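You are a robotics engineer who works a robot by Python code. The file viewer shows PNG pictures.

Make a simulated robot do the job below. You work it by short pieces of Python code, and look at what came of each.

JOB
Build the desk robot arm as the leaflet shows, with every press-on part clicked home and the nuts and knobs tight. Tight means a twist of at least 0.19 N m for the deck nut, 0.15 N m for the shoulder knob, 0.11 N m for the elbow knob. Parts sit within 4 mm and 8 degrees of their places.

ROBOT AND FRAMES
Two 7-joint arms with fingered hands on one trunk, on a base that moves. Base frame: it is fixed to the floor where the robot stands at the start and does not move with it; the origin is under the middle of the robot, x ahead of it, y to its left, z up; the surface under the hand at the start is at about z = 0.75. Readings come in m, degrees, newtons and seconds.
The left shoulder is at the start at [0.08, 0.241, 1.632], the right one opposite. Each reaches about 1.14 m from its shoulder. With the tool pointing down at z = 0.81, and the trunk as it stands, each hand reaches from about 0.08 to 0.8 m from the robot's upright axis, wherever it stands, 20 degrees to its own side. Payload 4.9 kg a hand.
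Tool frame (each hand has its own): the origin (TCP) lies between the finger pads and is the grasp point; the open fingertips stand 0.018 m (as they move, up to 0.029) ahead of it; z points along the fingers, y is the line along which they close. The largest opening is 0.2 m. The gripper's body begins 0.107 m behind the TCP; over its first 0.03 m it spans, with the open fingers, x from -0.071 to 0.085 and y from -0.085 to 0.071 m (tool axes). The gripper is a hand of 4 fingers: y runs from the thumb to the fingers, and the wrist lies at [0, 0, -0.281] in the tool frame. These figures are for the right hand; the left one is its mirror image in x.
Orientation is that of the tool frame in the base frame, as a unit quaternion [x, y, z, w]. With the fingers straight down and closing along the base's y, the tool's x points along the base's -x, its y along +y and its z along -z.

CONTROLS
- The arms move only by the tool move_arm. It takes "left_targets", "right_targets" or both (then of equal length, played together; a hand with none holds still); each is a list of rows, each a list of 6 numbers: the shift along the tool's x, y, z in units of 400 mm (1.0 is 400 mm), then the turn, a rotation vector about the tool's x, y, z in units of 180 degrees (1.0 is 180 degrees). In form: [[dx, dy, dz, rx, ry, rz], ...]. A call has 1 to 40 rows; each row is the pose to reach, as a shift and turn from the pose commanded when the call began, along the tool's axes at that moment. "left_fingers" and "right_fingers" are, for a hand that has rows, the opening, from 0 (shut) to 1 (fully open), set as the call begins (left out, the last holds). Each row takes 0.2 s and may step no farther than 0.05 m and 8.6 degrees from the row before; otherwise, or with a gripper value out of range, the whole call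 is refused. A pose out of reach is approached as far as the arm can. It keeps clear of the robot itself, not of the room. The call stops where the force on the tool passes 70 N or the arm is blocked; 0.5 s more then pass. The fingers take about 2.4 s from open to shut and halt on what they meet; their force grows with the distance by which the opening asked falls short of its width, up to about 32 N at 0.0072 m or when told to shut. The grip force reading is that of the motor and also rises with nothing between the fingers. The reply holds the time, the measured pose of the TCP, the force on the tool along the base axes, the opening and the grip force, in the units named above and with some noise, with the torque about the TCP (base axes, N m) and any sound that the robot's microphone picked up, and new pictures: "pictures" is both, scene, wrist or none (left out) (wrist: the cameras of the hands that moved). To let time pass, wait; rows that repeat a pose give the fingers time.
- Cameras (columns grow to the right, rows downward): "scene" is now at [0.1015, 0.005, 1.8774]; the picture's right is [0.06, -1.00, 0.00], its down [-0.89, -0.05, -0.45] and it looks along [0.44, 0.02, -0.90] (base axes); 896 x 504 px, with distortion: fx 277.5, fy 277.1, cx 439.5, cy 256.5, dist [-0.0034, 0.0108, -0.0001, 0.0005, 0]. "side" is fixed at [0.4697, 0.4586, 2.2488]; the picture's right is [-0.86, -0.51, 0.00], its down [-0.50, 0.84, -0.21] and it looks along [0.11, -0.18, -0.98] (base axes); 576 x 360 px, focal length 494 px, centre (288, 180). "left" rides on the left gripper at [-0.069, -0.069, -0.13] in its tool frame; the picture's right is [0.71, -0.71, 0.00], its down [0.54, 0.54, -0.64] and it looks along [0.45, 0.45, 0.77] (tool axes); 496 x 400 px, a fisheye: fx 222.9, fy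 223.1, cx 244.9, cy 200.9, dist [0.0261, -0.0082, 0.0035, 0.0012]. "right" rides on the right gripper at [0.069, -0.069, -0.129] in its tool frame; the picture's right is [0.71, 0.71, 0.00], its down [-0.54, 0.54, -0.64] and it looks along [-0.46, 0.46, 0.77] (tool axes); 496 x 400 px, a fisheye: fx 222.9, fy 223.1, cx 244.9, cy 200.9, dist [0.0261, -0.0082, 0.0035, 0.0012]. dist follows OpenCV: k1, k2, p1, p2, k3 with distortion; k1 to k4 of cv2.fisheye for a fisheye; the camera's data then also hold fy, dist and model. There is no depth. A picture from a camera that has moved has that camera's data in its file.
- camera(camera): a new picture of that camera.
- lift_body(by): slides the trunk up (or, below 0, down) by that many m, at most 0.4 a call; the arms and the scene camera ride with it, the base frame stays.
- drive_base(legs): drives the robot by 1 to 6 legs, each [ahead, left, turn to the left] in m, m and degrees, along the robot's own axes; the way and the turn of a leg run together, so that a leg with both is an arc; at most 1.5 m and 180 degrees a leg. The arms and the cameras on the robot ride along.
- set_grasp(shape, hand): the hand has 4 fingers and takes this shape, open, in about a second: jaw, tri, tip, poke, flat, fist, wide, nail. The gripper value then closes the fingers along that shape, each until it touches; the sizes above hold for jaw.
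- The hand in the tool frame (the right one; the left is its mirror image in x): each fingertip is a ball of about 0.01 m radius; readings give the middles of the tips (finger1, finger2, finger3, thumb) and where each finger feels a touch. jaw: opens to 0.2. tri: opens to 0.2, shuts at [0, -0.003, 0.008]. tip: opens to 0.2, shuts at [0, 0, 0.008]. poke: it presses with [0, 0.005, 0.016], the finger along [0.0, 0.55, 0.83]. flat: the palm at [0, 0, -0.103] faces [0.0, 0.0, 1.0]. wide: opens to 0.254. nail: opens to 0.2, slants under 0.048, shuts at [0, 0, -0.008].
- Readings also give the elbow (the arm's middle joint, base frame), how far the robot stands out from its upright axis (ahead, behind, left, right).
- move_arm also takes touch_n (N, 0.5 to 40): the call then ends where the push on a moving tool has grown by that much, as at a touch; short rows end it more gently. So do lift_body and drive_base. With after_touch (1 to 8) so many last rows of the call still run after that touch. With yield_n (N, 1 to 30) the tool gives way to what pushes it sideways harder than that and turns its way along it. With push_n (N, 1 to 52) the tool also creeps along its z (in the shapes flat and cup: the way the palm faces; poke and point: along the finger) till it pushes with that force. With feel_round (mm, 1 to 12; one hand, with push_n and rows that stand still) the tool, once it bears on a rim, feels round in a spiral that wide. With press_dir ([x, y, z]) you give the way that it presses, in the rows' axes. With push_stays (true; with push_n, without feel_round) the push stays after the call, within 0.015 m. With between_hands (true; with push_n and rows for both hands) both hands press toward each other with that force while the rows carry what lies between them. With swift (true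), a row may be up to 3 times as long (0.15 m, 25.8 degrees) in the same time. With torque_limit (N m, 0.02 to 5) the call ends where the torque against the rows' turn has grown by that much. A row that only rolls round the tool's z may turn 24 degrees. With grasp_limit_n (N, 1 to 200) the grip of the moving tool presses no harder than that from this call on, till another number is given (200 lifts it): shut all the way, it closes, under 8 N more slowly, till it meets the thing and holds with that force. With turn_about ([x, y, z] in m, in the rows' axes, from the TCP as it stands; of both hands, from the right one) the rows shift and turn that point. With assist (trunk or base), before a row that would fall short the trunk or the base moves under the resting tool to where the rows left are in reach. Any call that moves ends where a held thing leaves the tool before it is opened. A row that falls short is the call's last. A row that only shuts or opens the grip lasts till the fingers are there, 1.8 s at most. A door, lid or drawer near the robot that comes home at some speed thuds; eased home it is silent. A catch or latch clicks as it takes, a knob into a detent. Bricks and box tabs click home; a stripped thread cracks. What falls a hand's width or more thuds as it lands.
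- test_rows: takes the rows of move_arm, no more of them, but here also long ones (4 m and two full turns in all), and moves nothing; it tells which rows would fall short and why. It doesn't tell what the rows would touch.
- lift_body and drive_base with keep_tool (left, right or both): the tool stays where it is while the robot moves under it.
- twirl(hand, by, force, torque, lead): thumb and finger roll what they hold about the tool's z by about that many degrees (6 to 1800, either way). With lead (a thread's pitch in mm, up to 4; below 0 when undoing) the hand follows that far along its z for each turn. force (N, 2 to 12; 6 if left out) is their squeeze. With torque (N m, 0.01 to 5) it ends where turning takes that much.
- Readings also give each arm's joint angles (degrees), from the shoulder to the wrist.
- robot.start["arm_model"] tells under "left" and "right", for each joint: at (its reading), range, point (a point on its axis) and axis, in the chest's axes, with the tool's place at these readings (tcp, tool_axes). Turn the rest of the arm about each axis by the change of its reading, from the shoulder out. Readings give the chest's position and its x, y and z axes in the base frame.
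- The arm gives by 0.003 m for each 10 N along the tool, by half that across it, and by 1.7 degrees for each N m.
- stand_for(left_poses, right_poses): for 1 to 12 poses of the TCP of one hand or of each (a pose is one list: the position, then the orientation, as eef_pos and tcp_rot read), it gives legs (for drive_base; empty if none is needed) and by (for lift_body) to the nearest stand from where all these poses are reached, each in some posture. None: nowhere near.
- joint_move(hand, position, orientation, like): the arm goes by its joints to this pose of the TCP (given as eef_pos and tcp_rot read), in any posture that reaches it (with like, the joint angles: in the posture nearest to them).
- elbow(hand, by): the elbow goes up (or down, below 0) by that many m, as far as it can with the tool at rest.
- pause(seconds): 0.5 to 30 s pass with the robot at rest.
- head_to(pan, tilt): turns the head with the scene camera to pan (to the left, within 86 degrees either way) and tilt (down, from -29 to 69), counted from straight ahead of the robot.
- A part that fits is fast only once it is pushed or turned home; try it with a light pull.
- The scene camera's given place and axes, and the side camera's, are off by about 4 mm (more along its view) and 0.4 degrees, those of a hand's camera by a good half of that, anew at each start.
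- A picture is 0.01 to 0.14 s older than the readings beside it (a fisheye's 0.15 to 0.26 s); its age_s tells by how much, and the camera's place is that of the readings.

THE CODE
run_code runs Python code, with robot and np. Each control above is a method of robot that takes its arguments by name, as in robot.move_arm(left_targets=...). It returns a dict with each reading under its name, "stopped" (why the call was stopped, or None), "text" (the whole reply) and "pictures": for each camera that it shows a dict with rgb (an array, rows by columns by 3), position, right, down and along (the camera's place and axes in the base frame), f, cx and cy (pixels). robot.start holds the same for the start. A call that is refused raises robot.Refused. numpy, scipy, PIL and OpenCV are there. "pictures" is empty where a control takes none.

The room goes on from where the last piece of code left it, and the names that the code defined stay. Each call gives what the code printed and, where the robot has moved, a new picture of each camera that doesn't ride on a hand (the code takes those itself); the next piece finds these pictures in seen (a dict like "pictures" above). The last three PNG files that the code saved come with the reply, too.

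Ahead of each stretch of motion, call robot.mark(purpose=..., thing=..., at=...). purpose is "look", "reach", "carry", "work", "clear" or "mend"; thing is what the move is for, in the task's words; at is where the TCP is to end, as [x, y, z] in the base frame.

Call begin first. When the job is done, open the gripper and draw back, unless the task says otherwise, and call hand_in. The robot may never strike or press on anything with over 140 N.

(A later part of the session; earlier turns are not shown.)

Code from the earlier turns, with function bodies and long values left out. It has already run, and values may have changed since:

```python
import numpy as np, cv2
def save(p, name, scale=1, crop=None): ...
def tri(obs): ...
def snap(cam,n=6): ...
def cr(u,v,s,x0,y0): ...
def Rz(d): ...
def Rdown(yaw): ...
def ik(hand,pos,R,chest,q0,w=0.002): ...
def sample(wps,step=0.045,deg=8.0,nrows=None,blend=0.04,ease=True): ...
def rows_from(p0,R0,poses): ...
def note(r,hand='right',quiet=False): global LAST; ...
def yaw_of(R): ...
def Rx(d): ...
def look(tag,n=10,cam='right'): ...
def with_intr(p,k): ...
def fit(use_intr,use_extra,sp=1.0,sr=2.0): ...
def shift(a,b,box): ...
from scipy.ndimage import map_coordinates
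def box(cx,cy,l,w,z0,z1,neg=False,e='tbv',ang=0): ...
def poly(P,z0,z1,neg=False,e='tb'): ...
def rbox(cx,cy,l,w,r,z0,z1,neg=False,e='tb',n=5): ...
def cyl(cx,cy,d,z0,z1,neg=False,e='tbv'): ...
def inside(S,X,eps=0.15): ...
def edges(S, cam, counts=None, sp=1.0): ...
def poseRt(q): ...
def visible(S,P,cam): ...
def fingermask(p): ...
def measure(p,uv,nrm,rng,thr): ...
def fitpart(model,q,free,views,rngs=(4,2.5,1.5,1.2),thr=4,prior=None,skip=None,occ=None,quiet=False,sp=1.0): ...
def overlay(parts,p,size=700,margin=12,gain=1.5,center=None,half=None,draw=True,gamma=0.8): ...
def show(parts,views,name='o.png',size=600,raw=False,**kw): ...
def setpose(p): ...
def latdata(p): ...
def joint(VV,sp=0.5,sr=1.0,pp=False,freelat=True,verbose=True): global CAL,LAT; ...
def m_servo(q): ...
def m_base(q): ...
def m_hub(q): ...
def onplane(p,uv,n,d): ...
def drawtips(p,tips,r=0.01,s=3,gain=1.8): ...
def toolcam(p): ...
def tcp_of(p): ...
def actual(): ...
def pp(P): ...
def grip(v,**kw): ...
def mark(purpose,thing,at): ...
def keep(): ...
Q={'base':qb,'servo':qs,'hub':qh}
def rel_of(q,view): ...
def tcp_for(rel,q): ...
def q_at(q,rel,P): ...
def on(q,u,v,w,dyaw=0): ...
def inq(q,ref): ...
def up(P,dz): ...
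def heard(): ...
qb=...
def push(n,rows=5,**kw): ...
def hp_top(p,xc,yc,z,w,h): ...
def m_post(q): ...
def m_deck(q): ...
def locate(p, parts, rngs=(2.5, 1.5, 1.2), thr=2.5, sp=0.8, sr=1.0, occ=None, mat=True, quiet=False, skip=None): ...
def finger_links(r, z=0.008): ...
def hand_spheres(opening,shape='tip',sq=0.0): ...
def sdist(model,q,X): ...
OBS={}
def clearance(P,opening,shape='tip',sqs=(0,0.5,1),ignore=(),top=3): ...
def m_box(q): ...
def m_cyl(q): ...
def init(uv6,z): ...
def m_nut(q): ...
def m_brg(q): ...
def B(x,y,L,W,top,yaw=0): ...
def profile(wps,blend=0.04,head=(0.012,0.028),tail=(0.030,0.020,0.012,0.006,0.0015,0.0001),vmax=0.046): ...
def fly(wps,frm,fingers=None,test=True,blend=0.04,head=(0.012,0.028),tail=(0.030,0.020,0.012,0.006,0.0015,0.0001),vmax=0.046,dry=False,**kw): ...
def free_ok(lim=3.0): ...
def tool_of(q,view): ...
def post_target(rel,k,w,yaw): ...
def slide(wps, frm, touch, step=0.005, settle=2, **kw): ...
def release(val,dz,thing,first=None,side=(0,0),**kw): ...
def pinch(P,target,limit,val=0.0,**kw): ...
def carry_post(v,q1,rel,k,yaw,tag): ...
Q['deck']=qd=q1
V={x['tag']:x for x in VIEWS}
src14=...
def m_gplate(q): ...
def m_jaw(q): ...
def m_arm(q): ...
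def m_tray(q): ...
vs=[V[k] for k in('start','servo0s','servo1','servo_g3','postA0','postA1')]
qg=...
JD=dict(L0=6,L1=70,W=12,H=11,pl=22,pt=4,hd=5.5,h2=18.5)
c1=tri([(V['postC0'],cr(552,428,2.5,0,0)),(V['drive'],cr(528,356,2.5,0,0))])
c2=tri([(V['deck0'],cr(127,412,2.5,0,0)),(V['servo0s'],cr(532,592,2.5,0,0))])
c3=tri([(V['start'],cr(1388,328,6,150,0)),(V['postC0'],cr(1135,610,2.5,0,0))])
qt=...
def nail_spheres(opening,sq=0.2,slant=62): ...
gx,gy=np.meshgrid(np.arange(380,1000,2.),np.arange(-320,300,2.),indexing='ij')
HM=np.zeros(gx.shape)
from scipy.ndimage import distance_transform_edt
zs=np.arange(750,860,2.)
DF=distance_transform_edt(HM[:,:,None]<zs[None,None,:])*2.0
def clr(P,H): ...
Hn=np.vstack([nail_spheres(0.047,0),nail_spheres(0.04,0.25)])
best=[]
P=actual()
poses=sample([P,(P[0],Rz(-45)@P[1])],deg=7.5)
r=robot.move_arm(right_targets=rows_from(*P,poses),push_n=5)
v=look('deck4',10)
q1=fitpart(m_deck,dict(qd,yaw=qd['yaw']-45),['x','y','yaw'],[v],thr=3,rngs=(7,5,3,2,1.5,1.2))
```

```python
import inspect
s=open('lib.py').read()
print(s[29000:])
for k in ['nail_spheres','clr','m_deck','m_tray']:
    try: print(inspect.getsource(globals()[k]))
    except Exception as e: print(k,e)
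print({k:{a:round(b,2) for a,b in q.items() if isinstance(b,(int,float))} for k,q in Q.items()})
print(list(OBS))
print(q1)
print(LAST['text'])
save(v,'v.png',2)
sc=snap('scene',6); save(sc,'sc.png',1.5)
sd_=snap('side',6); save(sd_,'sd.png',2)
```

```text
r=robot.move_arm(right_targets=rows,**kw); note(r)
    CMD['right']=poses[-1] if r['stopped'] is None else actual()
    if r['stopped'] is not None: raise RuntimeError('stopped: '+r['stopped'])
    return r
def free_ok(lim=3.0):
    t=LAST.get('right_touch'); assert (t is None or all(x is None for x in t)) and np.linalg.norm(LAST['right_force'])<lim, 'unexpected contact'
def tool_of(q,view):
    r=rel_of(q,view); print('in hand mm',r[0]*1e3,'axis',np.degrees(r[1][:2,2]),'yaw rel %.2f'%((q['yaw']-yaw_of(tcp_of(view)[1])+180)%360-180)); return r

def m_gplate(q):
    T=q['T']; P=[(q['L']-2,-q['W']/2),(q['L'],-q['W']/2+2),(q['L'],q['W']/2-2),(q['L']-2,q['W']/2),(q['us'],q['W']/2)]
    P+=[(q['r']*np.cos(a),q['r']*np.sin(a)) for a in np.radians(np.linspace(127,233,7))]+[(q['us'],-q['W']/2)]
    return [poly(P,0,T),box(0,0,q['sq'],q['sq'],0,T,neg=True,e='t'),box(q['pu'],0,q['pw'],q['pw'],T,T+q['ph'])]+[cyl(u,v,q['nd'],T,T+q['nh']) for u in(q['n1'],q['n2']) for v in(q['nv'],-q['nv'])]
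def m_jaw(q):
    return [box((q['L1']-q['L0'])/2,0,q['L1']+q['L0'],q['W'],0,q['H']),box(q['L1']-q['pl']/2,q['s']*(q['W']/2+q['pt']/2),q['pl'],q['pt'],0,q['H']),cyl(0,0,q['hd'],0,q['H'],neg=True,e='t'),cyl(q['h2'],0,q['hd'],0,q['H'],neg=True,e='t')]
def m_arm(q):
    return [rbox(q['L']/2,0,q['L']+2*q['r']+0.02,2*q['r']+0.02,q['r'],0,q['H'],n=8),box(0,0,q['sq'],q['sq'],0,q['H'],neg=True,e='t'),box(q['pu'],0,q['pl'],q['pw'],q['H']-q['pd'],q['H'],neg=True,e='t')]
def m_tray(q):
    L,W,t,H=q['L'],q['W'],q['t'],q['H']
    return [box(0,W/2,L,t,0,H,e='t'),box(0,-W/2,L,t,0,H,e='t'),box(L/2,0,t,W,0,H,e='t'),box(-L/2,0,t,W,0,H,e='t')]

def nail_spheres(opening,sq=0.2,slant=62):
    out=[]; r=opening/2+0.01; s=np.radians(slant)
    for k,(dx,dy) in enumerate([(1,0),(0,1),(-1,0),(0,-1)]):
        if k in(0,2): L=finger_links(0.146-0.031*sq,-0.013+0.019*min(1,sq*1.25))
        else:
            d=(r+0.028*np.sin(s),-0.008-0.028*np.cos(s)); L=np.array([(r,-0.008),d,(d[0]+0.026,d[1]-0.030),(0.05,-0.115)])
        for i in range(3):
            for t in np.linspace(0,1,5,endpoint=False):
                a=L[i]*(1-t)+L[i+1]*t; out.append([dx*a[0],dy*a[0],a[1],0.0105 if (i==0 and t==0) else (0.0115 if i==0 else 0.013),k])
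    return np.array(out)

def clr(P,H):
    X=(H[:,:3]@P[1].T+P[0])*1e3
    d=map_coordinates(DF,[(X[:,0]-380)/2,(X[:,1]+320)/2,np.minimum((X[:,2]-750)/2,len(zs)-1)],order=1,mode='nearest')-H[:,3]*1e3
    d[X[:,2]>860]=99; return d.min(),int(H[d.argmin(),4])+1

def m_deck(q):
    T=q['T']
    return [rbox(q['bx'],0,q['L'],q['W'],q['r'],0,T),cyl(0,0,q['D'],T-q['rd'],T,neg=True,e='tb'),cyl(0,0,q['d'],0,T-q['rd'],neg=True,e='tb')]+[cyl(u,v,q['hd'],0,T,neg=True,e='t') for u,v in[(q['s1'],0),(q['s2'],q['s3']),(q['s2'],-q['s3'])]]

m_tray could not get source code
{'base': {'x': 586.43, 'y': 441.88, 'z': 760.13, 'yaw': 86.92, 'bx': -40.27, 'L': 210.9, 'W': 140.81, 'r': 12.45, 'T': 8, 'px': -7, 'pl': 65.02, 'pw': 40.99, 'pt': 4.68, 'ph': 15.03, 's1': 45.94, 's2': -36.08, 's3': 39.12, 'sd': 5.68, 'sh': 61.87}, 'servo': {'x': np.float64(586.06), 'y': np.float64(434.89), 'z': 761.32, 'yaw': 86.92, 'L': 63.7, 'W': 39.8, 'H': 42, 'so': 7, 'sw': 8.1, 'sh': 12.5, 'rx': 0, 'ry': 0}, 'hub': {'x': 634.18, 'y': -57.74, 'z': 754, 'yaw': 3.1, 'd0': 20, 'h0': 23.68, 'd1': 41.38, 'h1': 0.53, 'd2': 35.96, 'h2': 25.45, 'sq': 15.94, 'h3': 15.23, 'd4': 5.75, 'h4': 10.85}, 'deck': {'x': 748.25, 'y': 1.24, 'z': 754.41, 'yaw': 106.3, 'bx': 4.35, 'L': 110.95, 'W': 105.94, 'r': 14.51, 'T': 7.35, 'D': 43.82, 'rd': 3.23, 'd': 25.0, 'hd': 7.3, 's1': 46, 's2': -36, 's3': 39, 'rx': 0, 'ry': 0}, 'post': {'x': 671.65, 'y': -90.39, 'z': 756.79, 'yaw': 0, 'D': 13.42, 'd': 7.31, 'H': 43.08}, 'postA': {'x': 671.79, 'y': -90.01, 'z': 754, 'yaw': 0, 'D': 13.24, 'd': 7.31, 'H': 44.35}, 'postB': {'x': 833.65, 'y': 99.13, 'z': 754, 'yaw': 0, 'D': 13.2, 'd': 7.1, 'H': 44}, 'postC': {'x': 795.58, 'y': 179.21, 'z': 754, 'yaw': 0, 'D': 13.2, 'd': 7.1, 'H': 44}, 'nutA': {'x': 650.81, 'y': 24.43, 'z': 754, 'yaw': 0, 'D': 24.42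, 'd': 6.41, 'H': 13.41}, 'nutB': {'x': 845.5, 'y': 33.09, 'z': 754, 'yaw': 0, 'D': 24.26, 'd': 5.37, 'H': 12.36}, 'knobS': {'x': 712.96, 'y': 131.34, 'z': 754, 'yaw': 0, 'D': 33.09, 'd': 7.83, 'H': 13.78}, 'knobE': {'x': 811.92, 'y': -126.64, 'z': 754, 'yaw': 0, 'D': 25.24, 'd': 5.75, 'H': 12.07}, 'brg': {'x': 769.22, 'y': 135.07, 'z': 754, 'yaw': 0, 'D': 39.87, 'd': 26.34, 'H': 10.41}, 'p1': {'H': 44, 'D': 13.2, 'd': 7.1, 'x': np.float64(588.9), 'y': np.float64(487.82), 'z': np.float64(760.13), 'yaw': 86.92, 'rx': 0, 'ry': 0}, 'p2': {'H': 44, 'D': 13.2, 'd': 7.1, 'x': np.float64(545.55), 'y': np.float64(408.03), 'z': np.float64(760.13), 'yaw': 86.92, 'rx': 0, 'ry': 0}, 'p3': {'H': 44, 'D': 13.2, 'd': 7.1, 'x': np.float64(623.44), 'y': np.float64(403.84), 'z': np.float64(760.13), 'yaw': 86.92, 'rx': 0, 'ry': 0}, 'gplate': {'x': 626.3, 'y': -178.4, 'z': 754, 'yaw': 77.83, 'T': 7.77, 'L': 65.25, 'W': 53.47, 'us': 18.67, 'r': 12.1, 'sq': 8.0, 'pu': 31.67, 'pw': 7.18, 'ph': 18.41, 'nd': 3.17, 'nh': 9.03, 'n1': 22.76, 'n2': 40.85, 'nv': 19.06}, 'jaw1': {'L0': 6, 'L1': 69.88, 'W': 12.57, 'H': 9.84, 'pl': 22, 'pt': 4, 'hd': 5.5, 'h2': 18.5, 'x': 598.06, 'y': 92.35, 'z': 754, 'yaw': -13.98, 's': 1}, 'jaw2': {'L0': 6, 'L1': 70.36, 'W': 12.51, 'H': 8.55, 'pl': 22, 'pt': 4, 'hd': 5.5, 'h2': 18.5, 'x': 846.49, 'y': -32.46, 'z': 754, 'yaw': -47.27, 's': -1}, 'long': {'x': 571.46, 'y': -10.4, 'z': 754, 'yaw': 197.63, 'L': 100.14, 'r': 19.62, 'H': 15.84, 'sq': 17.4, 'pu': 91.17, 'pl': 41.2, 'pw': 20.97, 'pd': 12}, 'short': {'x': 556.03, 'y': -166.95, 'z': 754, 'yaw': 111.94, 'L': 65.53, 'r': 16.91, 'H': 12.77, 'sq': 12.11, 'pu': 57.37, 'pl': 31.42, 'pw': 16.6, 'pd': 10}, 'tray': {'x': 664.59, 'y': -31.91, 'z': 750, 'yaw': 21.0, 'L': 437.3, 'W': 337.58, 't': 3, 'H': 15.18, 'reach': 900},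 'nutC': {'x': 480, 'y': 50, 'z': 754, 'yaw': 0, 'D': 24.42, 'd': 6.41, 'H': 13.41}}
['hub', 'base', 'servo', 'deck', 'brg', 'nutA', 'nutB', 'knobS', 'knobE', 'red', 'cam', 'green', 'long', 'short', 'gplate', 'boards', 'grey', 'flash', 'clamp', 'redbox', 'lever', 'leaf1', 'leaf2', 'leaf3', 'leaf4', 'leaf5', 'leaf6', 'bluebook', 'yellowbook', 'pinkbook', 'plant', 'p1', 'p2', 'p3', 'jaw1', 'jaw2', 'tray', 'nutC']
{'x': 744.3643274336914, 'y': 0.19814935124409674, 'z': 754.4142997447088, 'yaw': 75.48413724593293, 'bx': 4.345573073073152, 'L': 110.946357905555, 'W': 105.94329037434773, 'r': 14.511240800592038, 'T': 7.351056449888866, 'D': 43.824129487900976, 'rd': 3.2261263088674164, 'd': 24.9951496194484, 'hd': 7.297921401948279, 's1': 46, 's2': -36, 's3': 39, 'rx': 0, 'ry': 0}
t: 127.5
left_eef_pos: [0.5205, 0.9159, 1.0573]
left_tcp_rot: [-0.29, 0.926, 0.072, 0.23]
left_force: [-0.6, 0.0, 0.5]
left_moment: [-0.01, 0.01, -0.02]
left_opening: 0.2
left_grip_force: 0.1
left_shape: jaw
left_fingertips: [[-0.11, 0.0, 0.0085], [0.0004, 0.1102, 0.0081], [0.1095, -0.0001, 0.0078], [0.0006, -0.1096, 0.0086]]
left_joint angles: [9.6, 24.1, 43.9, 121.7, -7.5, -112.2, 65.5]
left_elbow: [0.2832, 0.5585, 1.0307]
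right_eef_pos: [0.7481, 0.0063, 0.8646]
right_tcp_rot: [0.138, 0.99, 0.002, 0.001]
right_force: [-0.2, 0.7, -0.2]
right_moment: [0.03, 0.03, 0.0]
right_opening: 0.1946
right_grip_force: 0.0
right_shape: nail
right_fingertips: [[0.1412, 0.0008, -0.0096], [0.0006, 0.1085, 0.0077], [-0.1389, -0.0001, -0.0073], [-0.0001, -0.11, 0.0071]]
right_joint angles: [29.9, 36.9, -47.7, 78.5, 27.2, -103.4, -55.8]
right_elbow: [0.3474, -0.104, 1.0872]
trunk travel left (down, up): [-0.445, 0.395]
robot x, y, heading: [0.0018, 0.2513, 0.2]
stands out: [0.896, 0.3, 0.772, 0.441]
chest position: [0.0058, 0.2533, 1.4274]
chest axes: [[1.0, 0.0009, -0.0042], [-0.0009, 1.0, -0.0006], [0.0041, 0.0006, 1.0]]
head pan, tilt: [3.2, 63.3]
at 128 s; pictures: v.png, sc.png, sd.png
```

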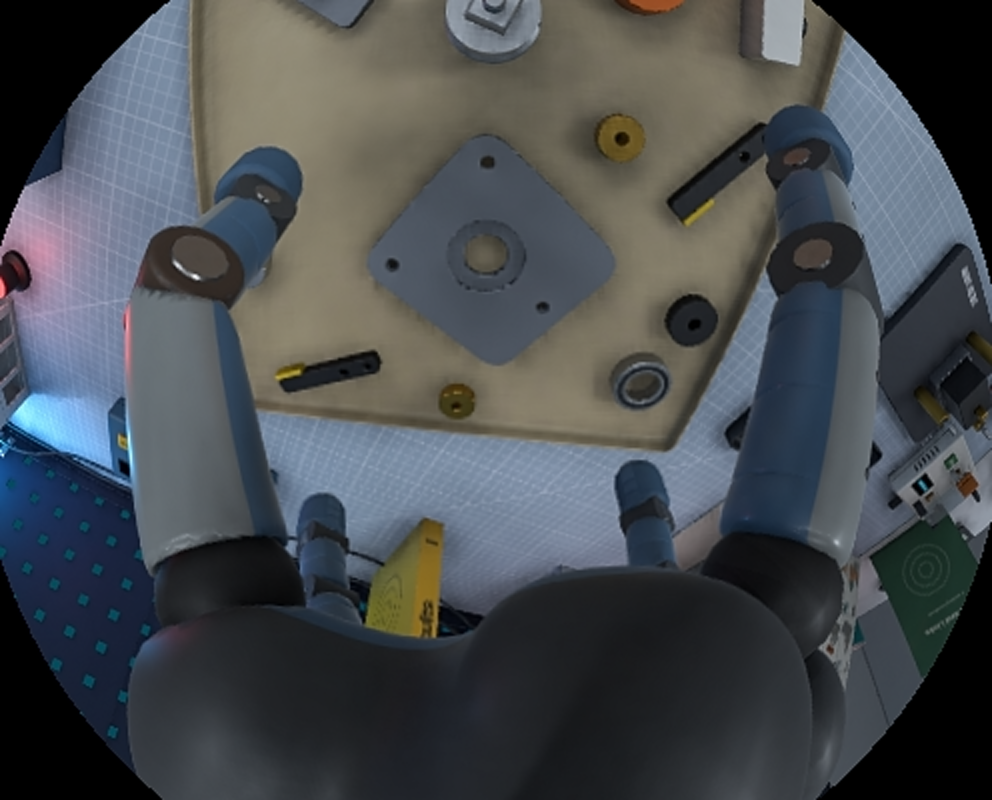

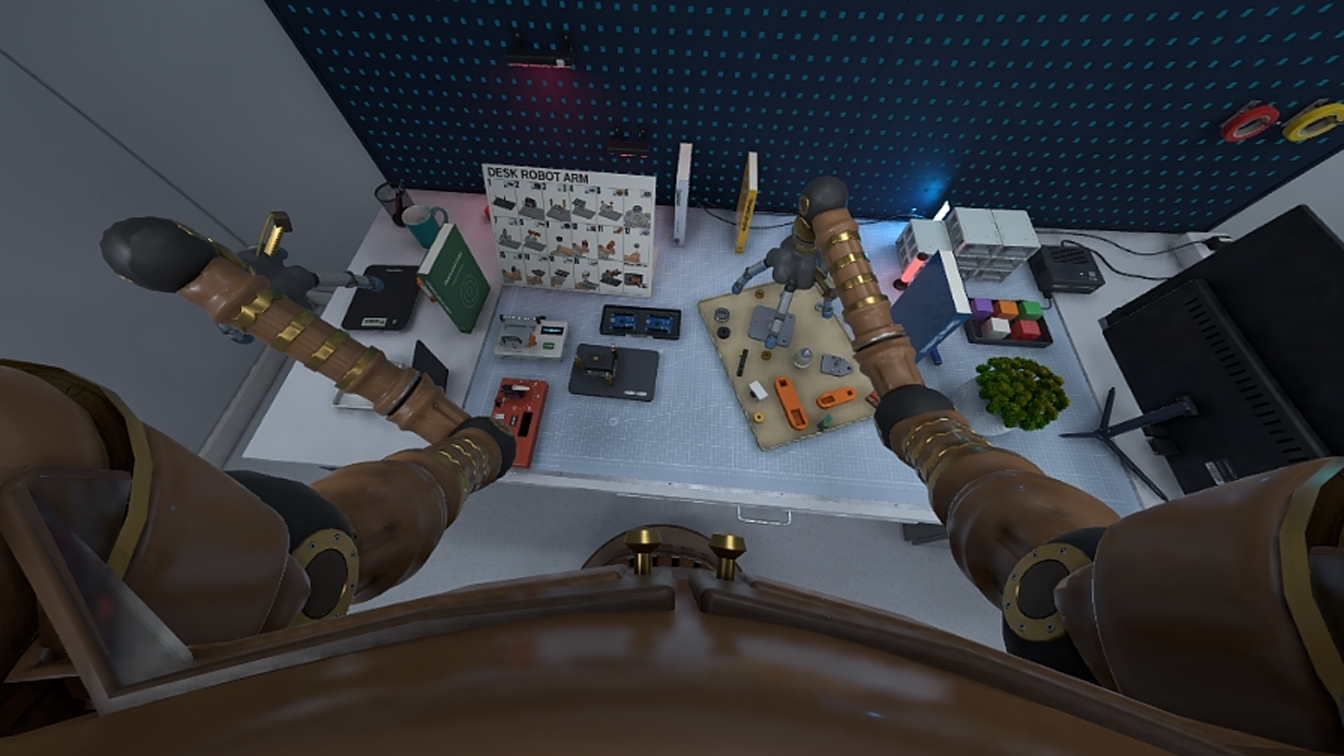

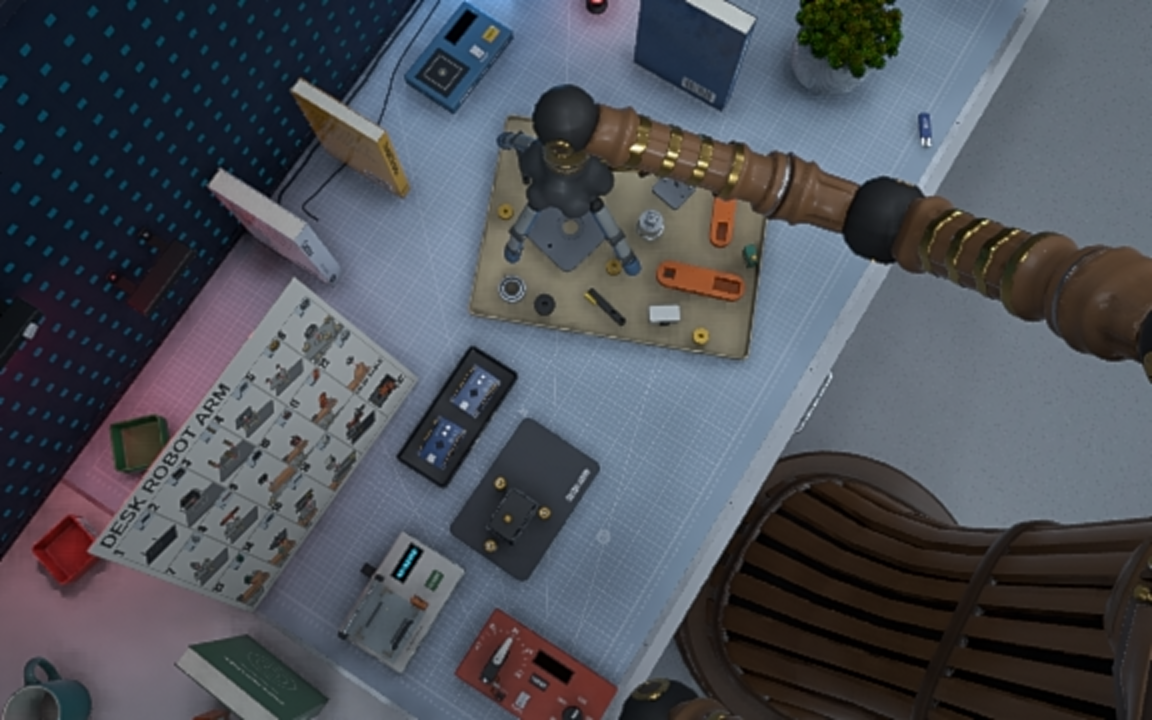

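```python
qd=dict(q1); Q['deck']=qd; OBS['deck']=(m_deck,qd)
def webpose(q,az,opening,inner='thumb',z=0.758,din=1.5):
    # az: direction (deck frame, deg) from hole centre to the outer edge
    a=np.radians(q['yaw']+az); e=np.array([np.cos(a),np.sin(a)])
    c=np.array([q['x'],q['y']])+e*(din+opening*1e3/2+10)
    yaw=q['yaw']+az-90 if inner=='thumb' else q['yaw']+az+90
    yaw=(yaw+180)%360-180
    return np.r_[c/1e3,z],Rdown(yaw)
for az in (180,90,-90):
    for inner in ('thumb','finger'):
        P=webpose(qd,az,0.047,inner)
        print(az,inner,np.round(P[0]*1e3,1),round(yaw_of(P[1]),1),[ (round(clr(P,nail_spheres(o,sq))[0],1),clr(P,nail_spheres(o,sq))[1]) for o,sq in ((0.047,0),(0.04,0.2),(0.04,0.6))])
A=actual(); pp(A)
for inner in ('thumb','finger'):
    P=webpose(qd,-90,0.047,inner)
    fly([up(P,0.04),P],A,dry=True)
    qt=dict(qd); qt.update(on(qb,0,0,56)); Pt=webpose(qt,-90,0.047,inner,z=0.82); pp(Pt)
    t=robot.test_rows(right_targets=rows_from(A[0],A[1],[up(P,0.04),P,up(P,0.12),up(Pt,0.05),Pt])); print(t['text'])
    for X in (P,Pt):
        print(ik('right',X[0],X[1],(np.array(LAST['chest position']),np.array(LAST['chest axes'])),np.array(LAST['right_joint angles'])) if False else '')
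print(robot.start['arm_model']['right'])
```

```text
180 thumb [735.6 -33.7 758. ] 165.5 [(np.float64(-2.9), 3), (np.float64(-6.2), 1), (np.float64(-3.0), 1)]
180 finger [735.6 -33.7 758. ] -14.5 [(np.float64(-2.9), 1), (np.float64(-6.2), 3), (np.float64(-3.0), 3)]
90 thumb [710.5   9.  758. ] 75.5 [(np.float64(-3.4), 2), (np.float64(-4.9), 3), (np.float64(-3.5), 3)]
90 finger [710.5   9.  758. ] -104.5 [(np.float64(-3.4), 4), (np.float64(-4.9), 1), (np.float64(-3.5), 1)]
-90 thumb [778.2  -8.6 758. ] -104.5 [(np.float64(6.2), 2), (np.float64(7.8), 2), (np.float64(7.8), 2)]
-90 finger [778.2  -8.6 758. ] 75.5 [(np.float64(6.2), 4), (np.float64(7.8), 4), (np.float64(7.8), 4)]
pos [746.653    5.5405 863.5995] yaw -15.86 z axis deg [0.0481 0.0327]
18 every row is in reach
right fingertips at the last pose, as now bent (base frame): [[0.815, 0.129, 0.768], [0.885, -0.035, 0.75], [0.744, -0.142, 0.765], [0.673, 0.02, 0.75]]
pos [621.3818 440.0026 820.    ] yaw -93.08 z axis deg [0. 0.]
every row is in reach
right fingertips at the last pose, as now bent (base frame): [[0.631, 0.582, 0.83], [0.732, 0.435, 0.813], [0.615, 0.302, 0.828], [0.513, 0.447, 0.813]]


18 every row is in reach
right fingertips at the last pose, as now bent (base frame): [[0.744, -0.144, 0.767], [0.674, 0.02, 0.75], [0.814, 0.127, 0.766], [0.886, -0.035, 0.75]]
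pos [621.3818 440.0026 820.    ] yaw 86.92 z axis deg [0. 0.]
every row is in reach
right fingertips at the last pose, as now bent (base frame): [[0.615, 0.3, 0.83], [0.514, 0.447, 0.813], [0.631, 0.58, 0.828], [0.733, 0.435, 0.813]]


{'at': [3.9, 25.46, -27.28, 89.73, 12.19, -112.04, -64.26], 'range': [[-107.0, 107.0], [-66.0, 124.0], [-147.0, 147.0], [2.0, 147.0], [-164.0, 164.0], [-115.0, 115.0], [-172.0, 172.0]], 'point': [[0.0723, -0.2422, 0.1106], [0.0728, -0.2421, 0.0003], [0.1309, -0.246, -0.1206], [0.3008, -0.2383, -0.3866], [0.4285, -0.1864, -0.3736], [0.662, -0.0735, -0.2664], [0.6626, -0.0735, -0.3364]], 'axis': [[0.0044, 0.0007, -1.0], [-0.068, -0.9977, -0.001], [0.4329, -0.0286, -0.901], [0.3514, -0.915, 0.1979], [0.8321, 0.4022, 0.3819], [0.4341, -0.9009, 0.0029], [0.0078, 0.0006, -1.0]], 'slides': [False, False, False, False, False, False, False], 'tcp': [0.6642, -0.0733, -0.5471], 'tool_axes': [[-1.0, 0.0001, -0.0078], [0.0001, 1.0, 0.0006], [0.0078, 0.0006, -1.0]]}
at 128 s; pictures: scene, side
```

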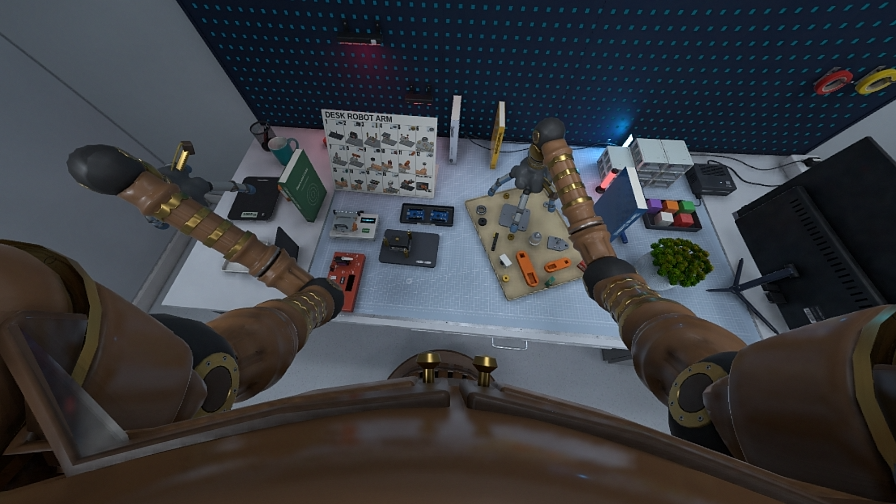

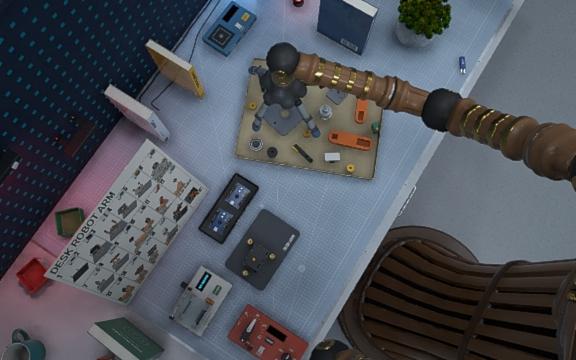

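```python
P=webpose(qd,-90,0.047,'thumb')
mark('mend','deck',P[0])
fly([up(P,0.072),up(P,0.024)],actual(),fingers=0.047/0.2)
print(LAST['right_fingertips']); free_ok()
v=look('deck5',12); locate(v,[(m_hub,Q['hub']),(m_nut,Q['nutA'])],occ=[(m_deck,qd)])
q1=fitpart(m_deck,qd,['x','y','yaw'],[v]); pp(tcp_of(v))
save(v,'v.png',2); show([(m_deck,q1)],[v],size=900)
```

```text
t 131.4 stop: None pos [ 0.7813 -0.0086  0.7828] yaw -104.70 tilt 0.36 F [0.8, 0.2, -0.5] M [0.03, 0.03, -0.03] open 0.0479 grip 0.1
    right joints allow a turn about the tool's z of : [160.0, -210.0]
[[0.1467, 0.0007, -0.0126], [-0.0003, 0.0332, -0.0081], [-0.1462, -0.0005, -0.0134], [0.0001, -0.0338, -0.0079]]
locate deck5 [-0.13 -0.71  1.48 -0.46 -0.07 -0.17] sd [0.16 0.1  0.11 0.51 0.44 0.38] n [553, 157] 121
x=744.59(0.03) y=-0.04(0.02) yaw=75.54(0.05) | n [662] mad px 0.19
pos [780.6701  -8.3145 782.1158] yaw -104.74 z axis deg [0.2562 0.264 ]
at 131 s; pictures: scene, side, v.png, o.png
```

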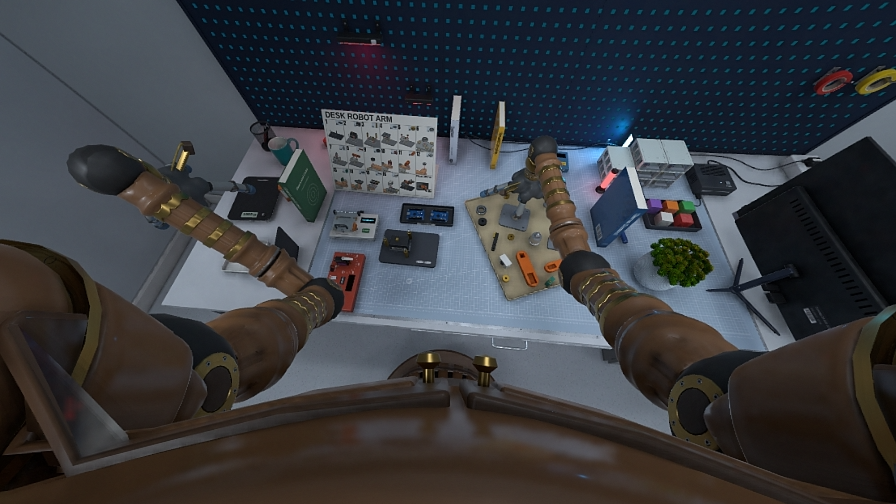

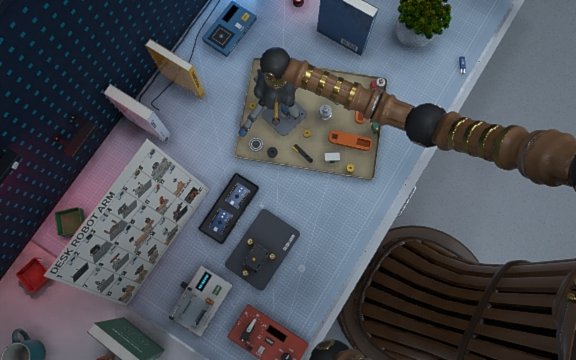

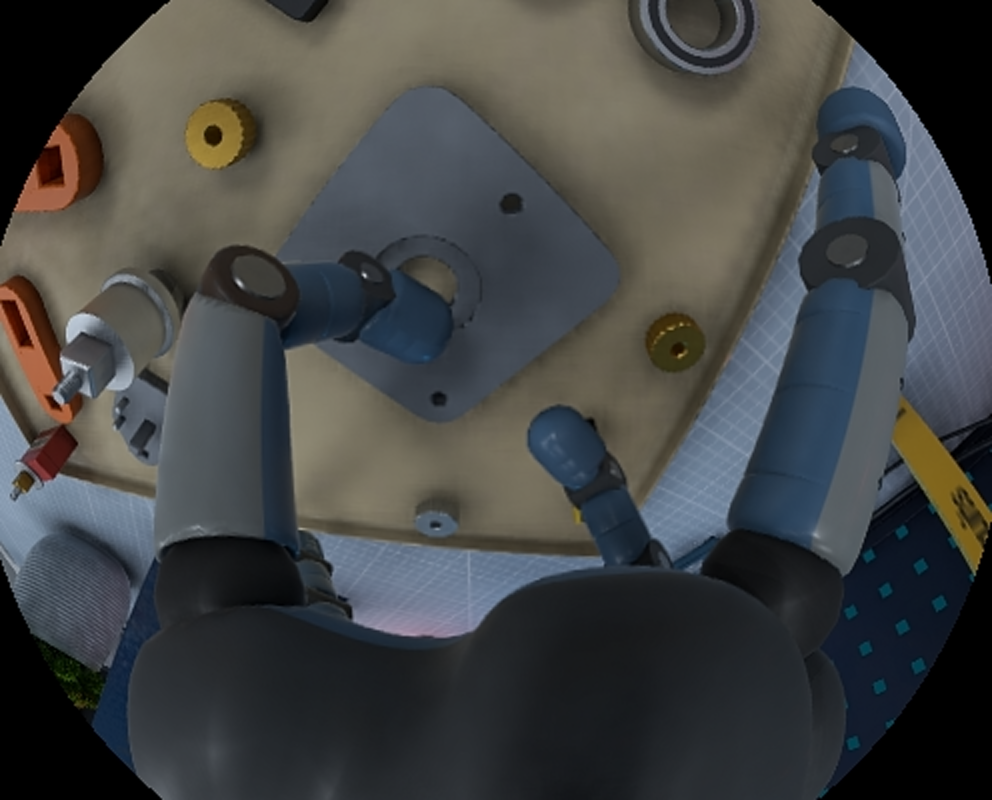

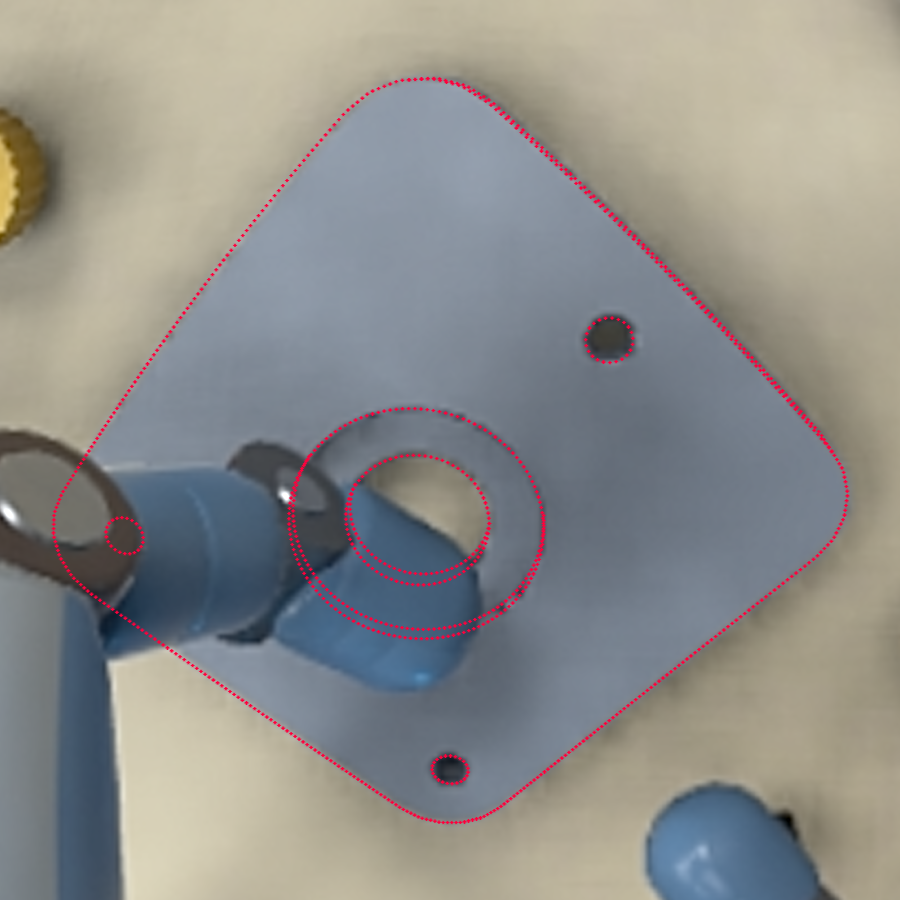

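```python
qd=q1; Q['deck']=qd; OBS['deck']=(m_deck,qd)
P=webpose(qd,-90,0.0476,'thumb',din=1.0); pp(P)
mark('reach','deck',P[0])
r=slide([up(P,0.014),up(P,-0.003)],tcp_of(v),2.5)
print(r['right_fingertips'], r.get('right_touch'))
v=look('deck6',12); locate(v,[(m_hub,Q['hub']),(m_nut,Q['nutA'])],occ=[(m_deck,qd)])
q1=fitpart(m_deck,qd,['x','y','yaw'],[v]); pp(tcp_of(v))
save(v,'v.png',2); show([(m_deck,q1)],[v],size=900)
```

```text
pos [778.2916  -8.7298 758.    ] yaw -104.46 z axis deg [0. 0.]
t 134.0 stop: stopped in row 9 (right hand): the force on the tool changed by as much as was asked; the commanded pose now lies on the row's line, as far along as the tool got pos [ 0.7784 -0.0085  0.7564] yaw -104.38 tilt 0.36 F [0.1, 0.2, 0.4] M [0.05, 0.02, 0.04] open 0.0479 grip 0.1
    right joints allow a turn about the tool's z of : [160.0, -210.0]
    stopped in row 9 (right hand) : the force on the tool changed by as much as was asked; the commanded pose now lies on the row's line, as far along as the tool got
[[0.1467, 0.0007, -0.0126], [-0.0003, 0.0332, -0.0081], [-0.1462, -0.0005, -0.0134], [0.0005, -0.0326, -0.0078]] None
locate deck6 [ 2.22 -0.24 -0.02 -0.77  0.41 -0.39] sd [0.18 0.13 0.11 0.71 0.74 0.49] n [543, 153] 55
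x=744.11(0.03) y=0.38(0.03) yaw=75.62(0.05) | n [632] mad px 0.27
pos [778.0724  -8.0473 756.6144] yaw -104.30 z axis deg [-0.3657 -0.1732]
at 134 s; pictures: scene, side, v.png, o.png
```

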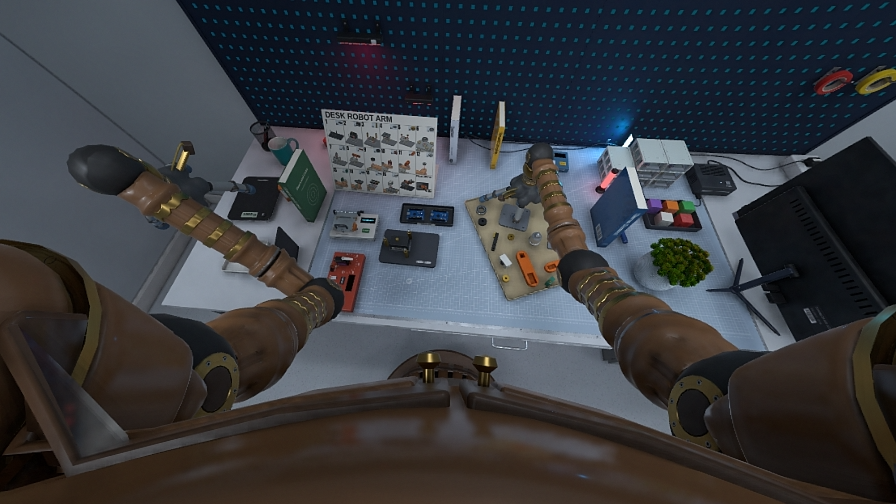

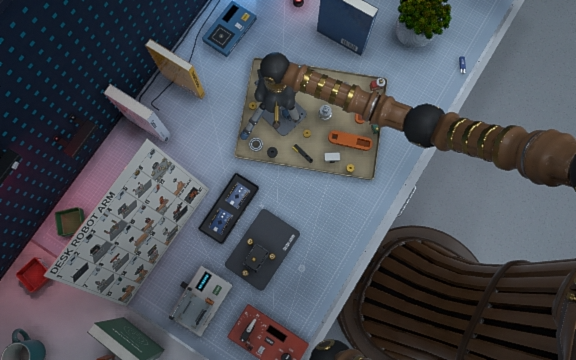

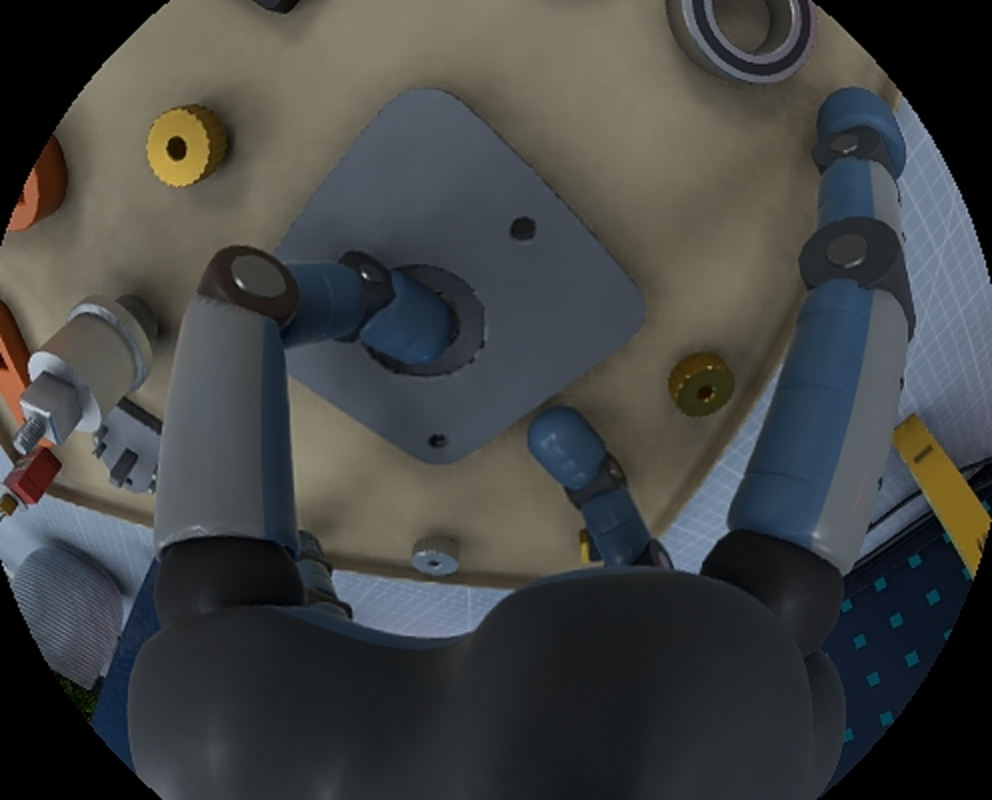

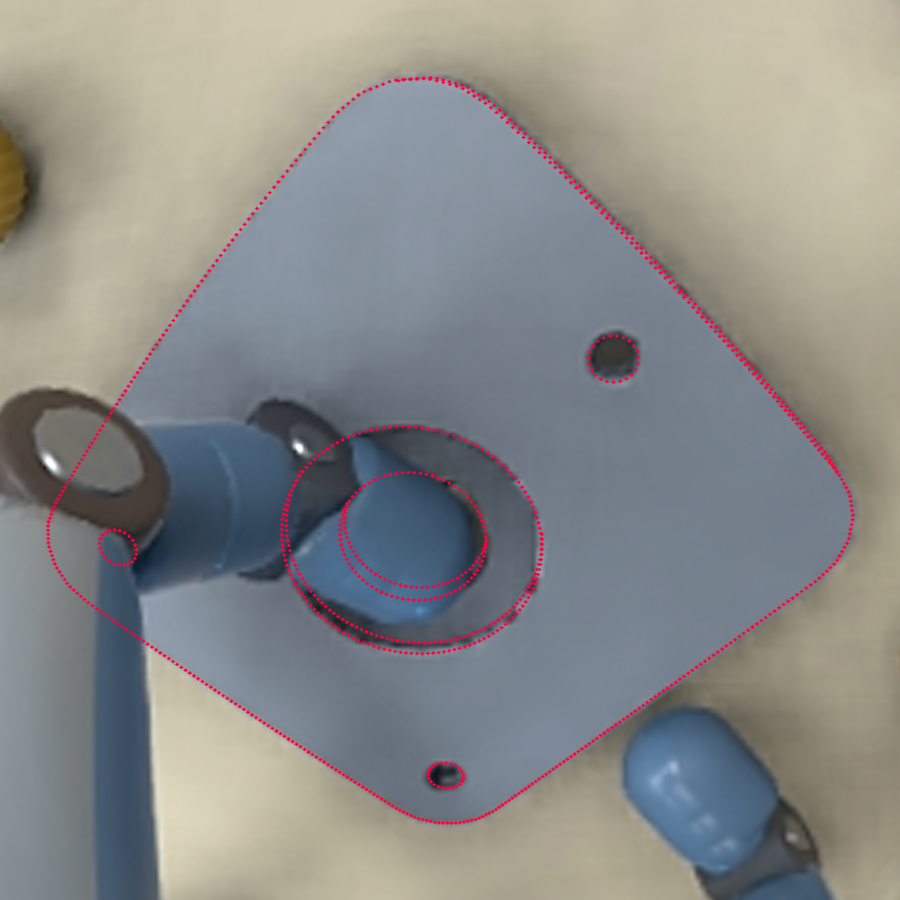

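```python
mark('reach','deck',P[0])
r=robot.move_arm(right_targets=[[0.]*6],right_fingers=0.0,grasp_limit_n=5,push_n=3); note(r); print(r['right_fingertips'])
v=look('deck7',12); locate(v,[(m_hub,Q['hub']),(m_nut,Q['nutA'])],occ=[(m_deck,qd)])
q1=fitpart(m_deck,q1,['x','y','yaw'],[v],rngs=(6,4,2.5,1.5)); q2=fitpart(m_deck,q1,['x','y','z','yaw','rx','ry'],[v],rngs=(2.5,1.5)); pp(tcp_of(v))
save(v,'v.png',2); show([(m_deck,q1)],[v],size=900)
```

```text
t 135.3 stop: None pos [ 0.7769 -0.01    0.7561] yaw -104.38 tilt 0.57 F [-0.3, 0.1, 3.3] M [0.07, 0.12, 0.01] open 0.0352 grip 4.9
    right_touch : [[0.1386, -0.0001, 0.0022], [-0.0002, 0.0198, -0.006], [-0.1364, -0.0006, 0.003], [-0.0005, -0.0212, 0.0007]]
    right joints allow a turn about the tool's z of : [160.0, -210.0]
[[0.1374, -0.0003, -0.0064], [-0.0004, 0.0255, -0.0084], [-0.136, 0.0005, -0.0059], [0.0, -0.0292, -0.0081]]
locate deck7 [-0.56  0.03  0.03 -0.99 -0.    0.63] sd [0.14 0.12 0.09 0.58 0.43 0.4 ] n [556, 160] 80
x=744.33(0.03) y=-0.50(0.02) yaw=75.84(0.04) | n [579] mad px 0.21
x=744.37(0.03) y=-0.72(0.03) z=753.78(0.08) yaw=75.93(0.05) rx=-0.23(0.07) ry=-0.45(0.11) | n [577] mad px 0.21
pos [777.9272  -8.8047 756.0248] yaw -104.40 z axis deg [-0.3775 -0.1497]
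at 135 s; pictures: scene, side, v.png, o.png
```

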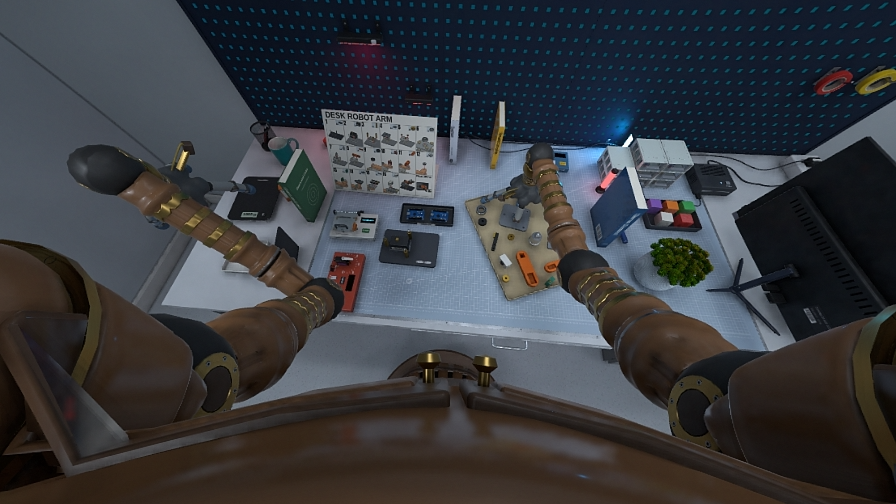

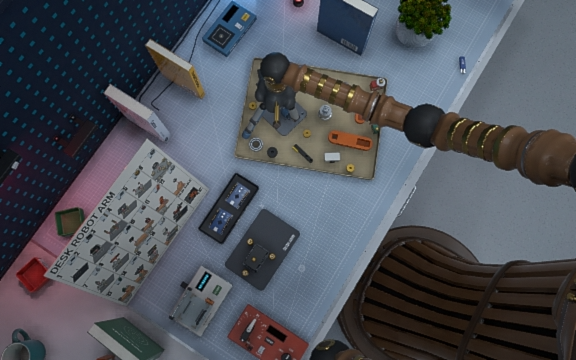

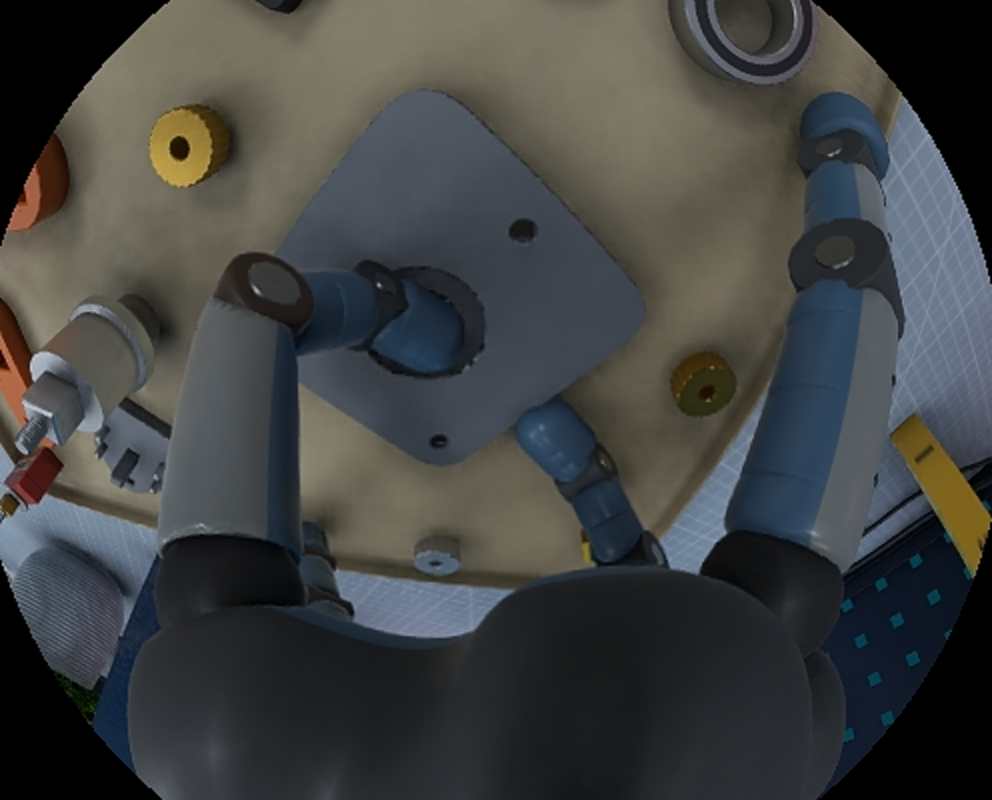

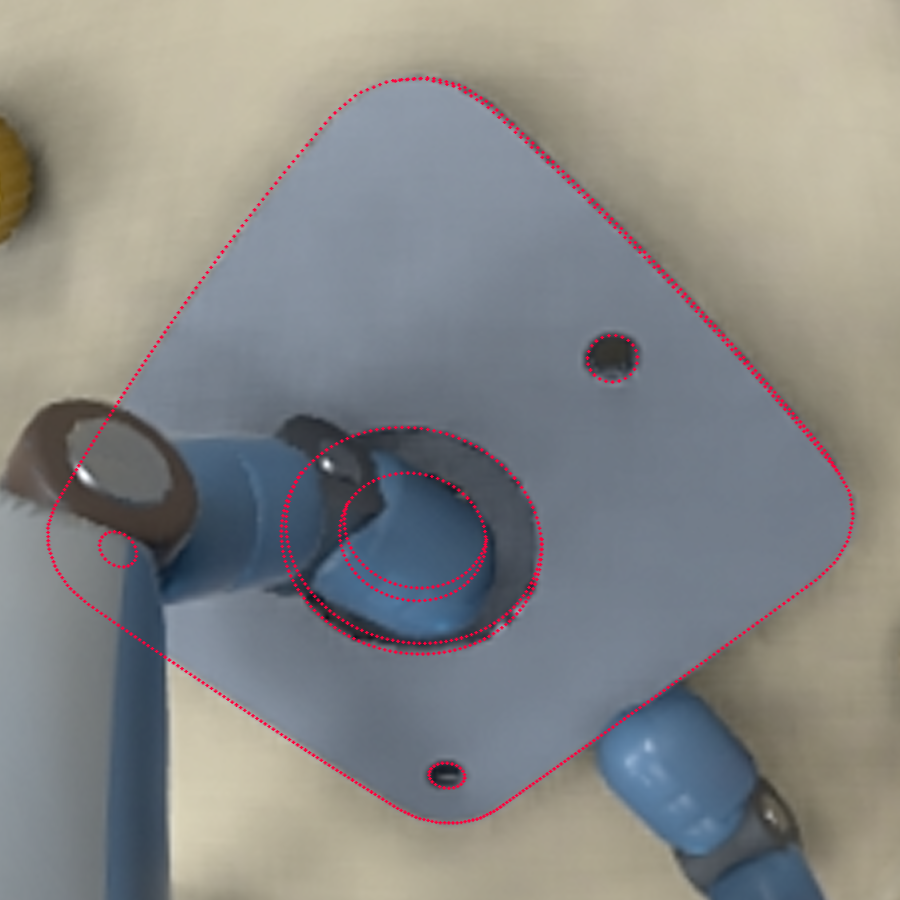

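```python
A=tcp_of(v); rel0=rel_of(q1,v)
mark('carry','deck',A[0]+[0,0,0.016])
poses=[up(A,d) for d in (0.003,0.008,0.013,0.0158,0.016)]
r=robot.move_arm(right_targets=rows_from(A[0],A[1],poses)); note(r); print(r['right_fingertips'])
v=look('deck8',12); locate(v,[(m_hub,Q['hub']),(m_nut,Q['nutA'])],occ=[(m_deck,qd)])
pp(tcp_of(v))
q2=q_at(q1,rel0,tcp_of(v))
q2=fitpart(m_deck,q2,['x','y','z','yaw','rx','ry'],[v],rngs=(8,6,4,2.5,1.5))
save(v,'v.png',2); show([(m_deck,q2)],[v],size=900)
```

```text
t 137.0 stop: stopped in row 5 (right hand): the held thing left the tool; the commanded pose is now the measured one pos [ 0.7761 -0.0085  0.7721] yaw -104.38 tilt 0.34 F [-0.1, 0.2, -0.1] M [0.03, -0.01, 0.0] open 0.0247 grip 0.0
    right joints allow a turn about the tool's z of : [160.0, -210.0]
    stopped in row 5 (right hand) : the held thing left the tool; the commanded pose is now the measured one
[[0.1449, 0.0001, -0.0127], [0.0, 0.0213, -0.0085], [-0.1453, 0.0001, -0.0136], [0.0001, -0.0228, -0.0081]]
locate deck8 [ 1.22 -0.29  0.41 -1.11  1.41  0.36] sd [0.15 0.11 0.09 0.47 0.45 0.35] n [550, 159] 131
pos [777.0441  -8.8759 771.7646] yaw -104.39 z axis deg [-0.28  -0.202]
x=741.10(0.04) y=-2.82(0.03) z=755.89(0.12) yaw=76.04(0.05) rx=-4.72(0.21) ry=0.37(0.18) | n [483] mad px 0.15
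at 137 s; pictures: scene, side, v.png, o.png
```

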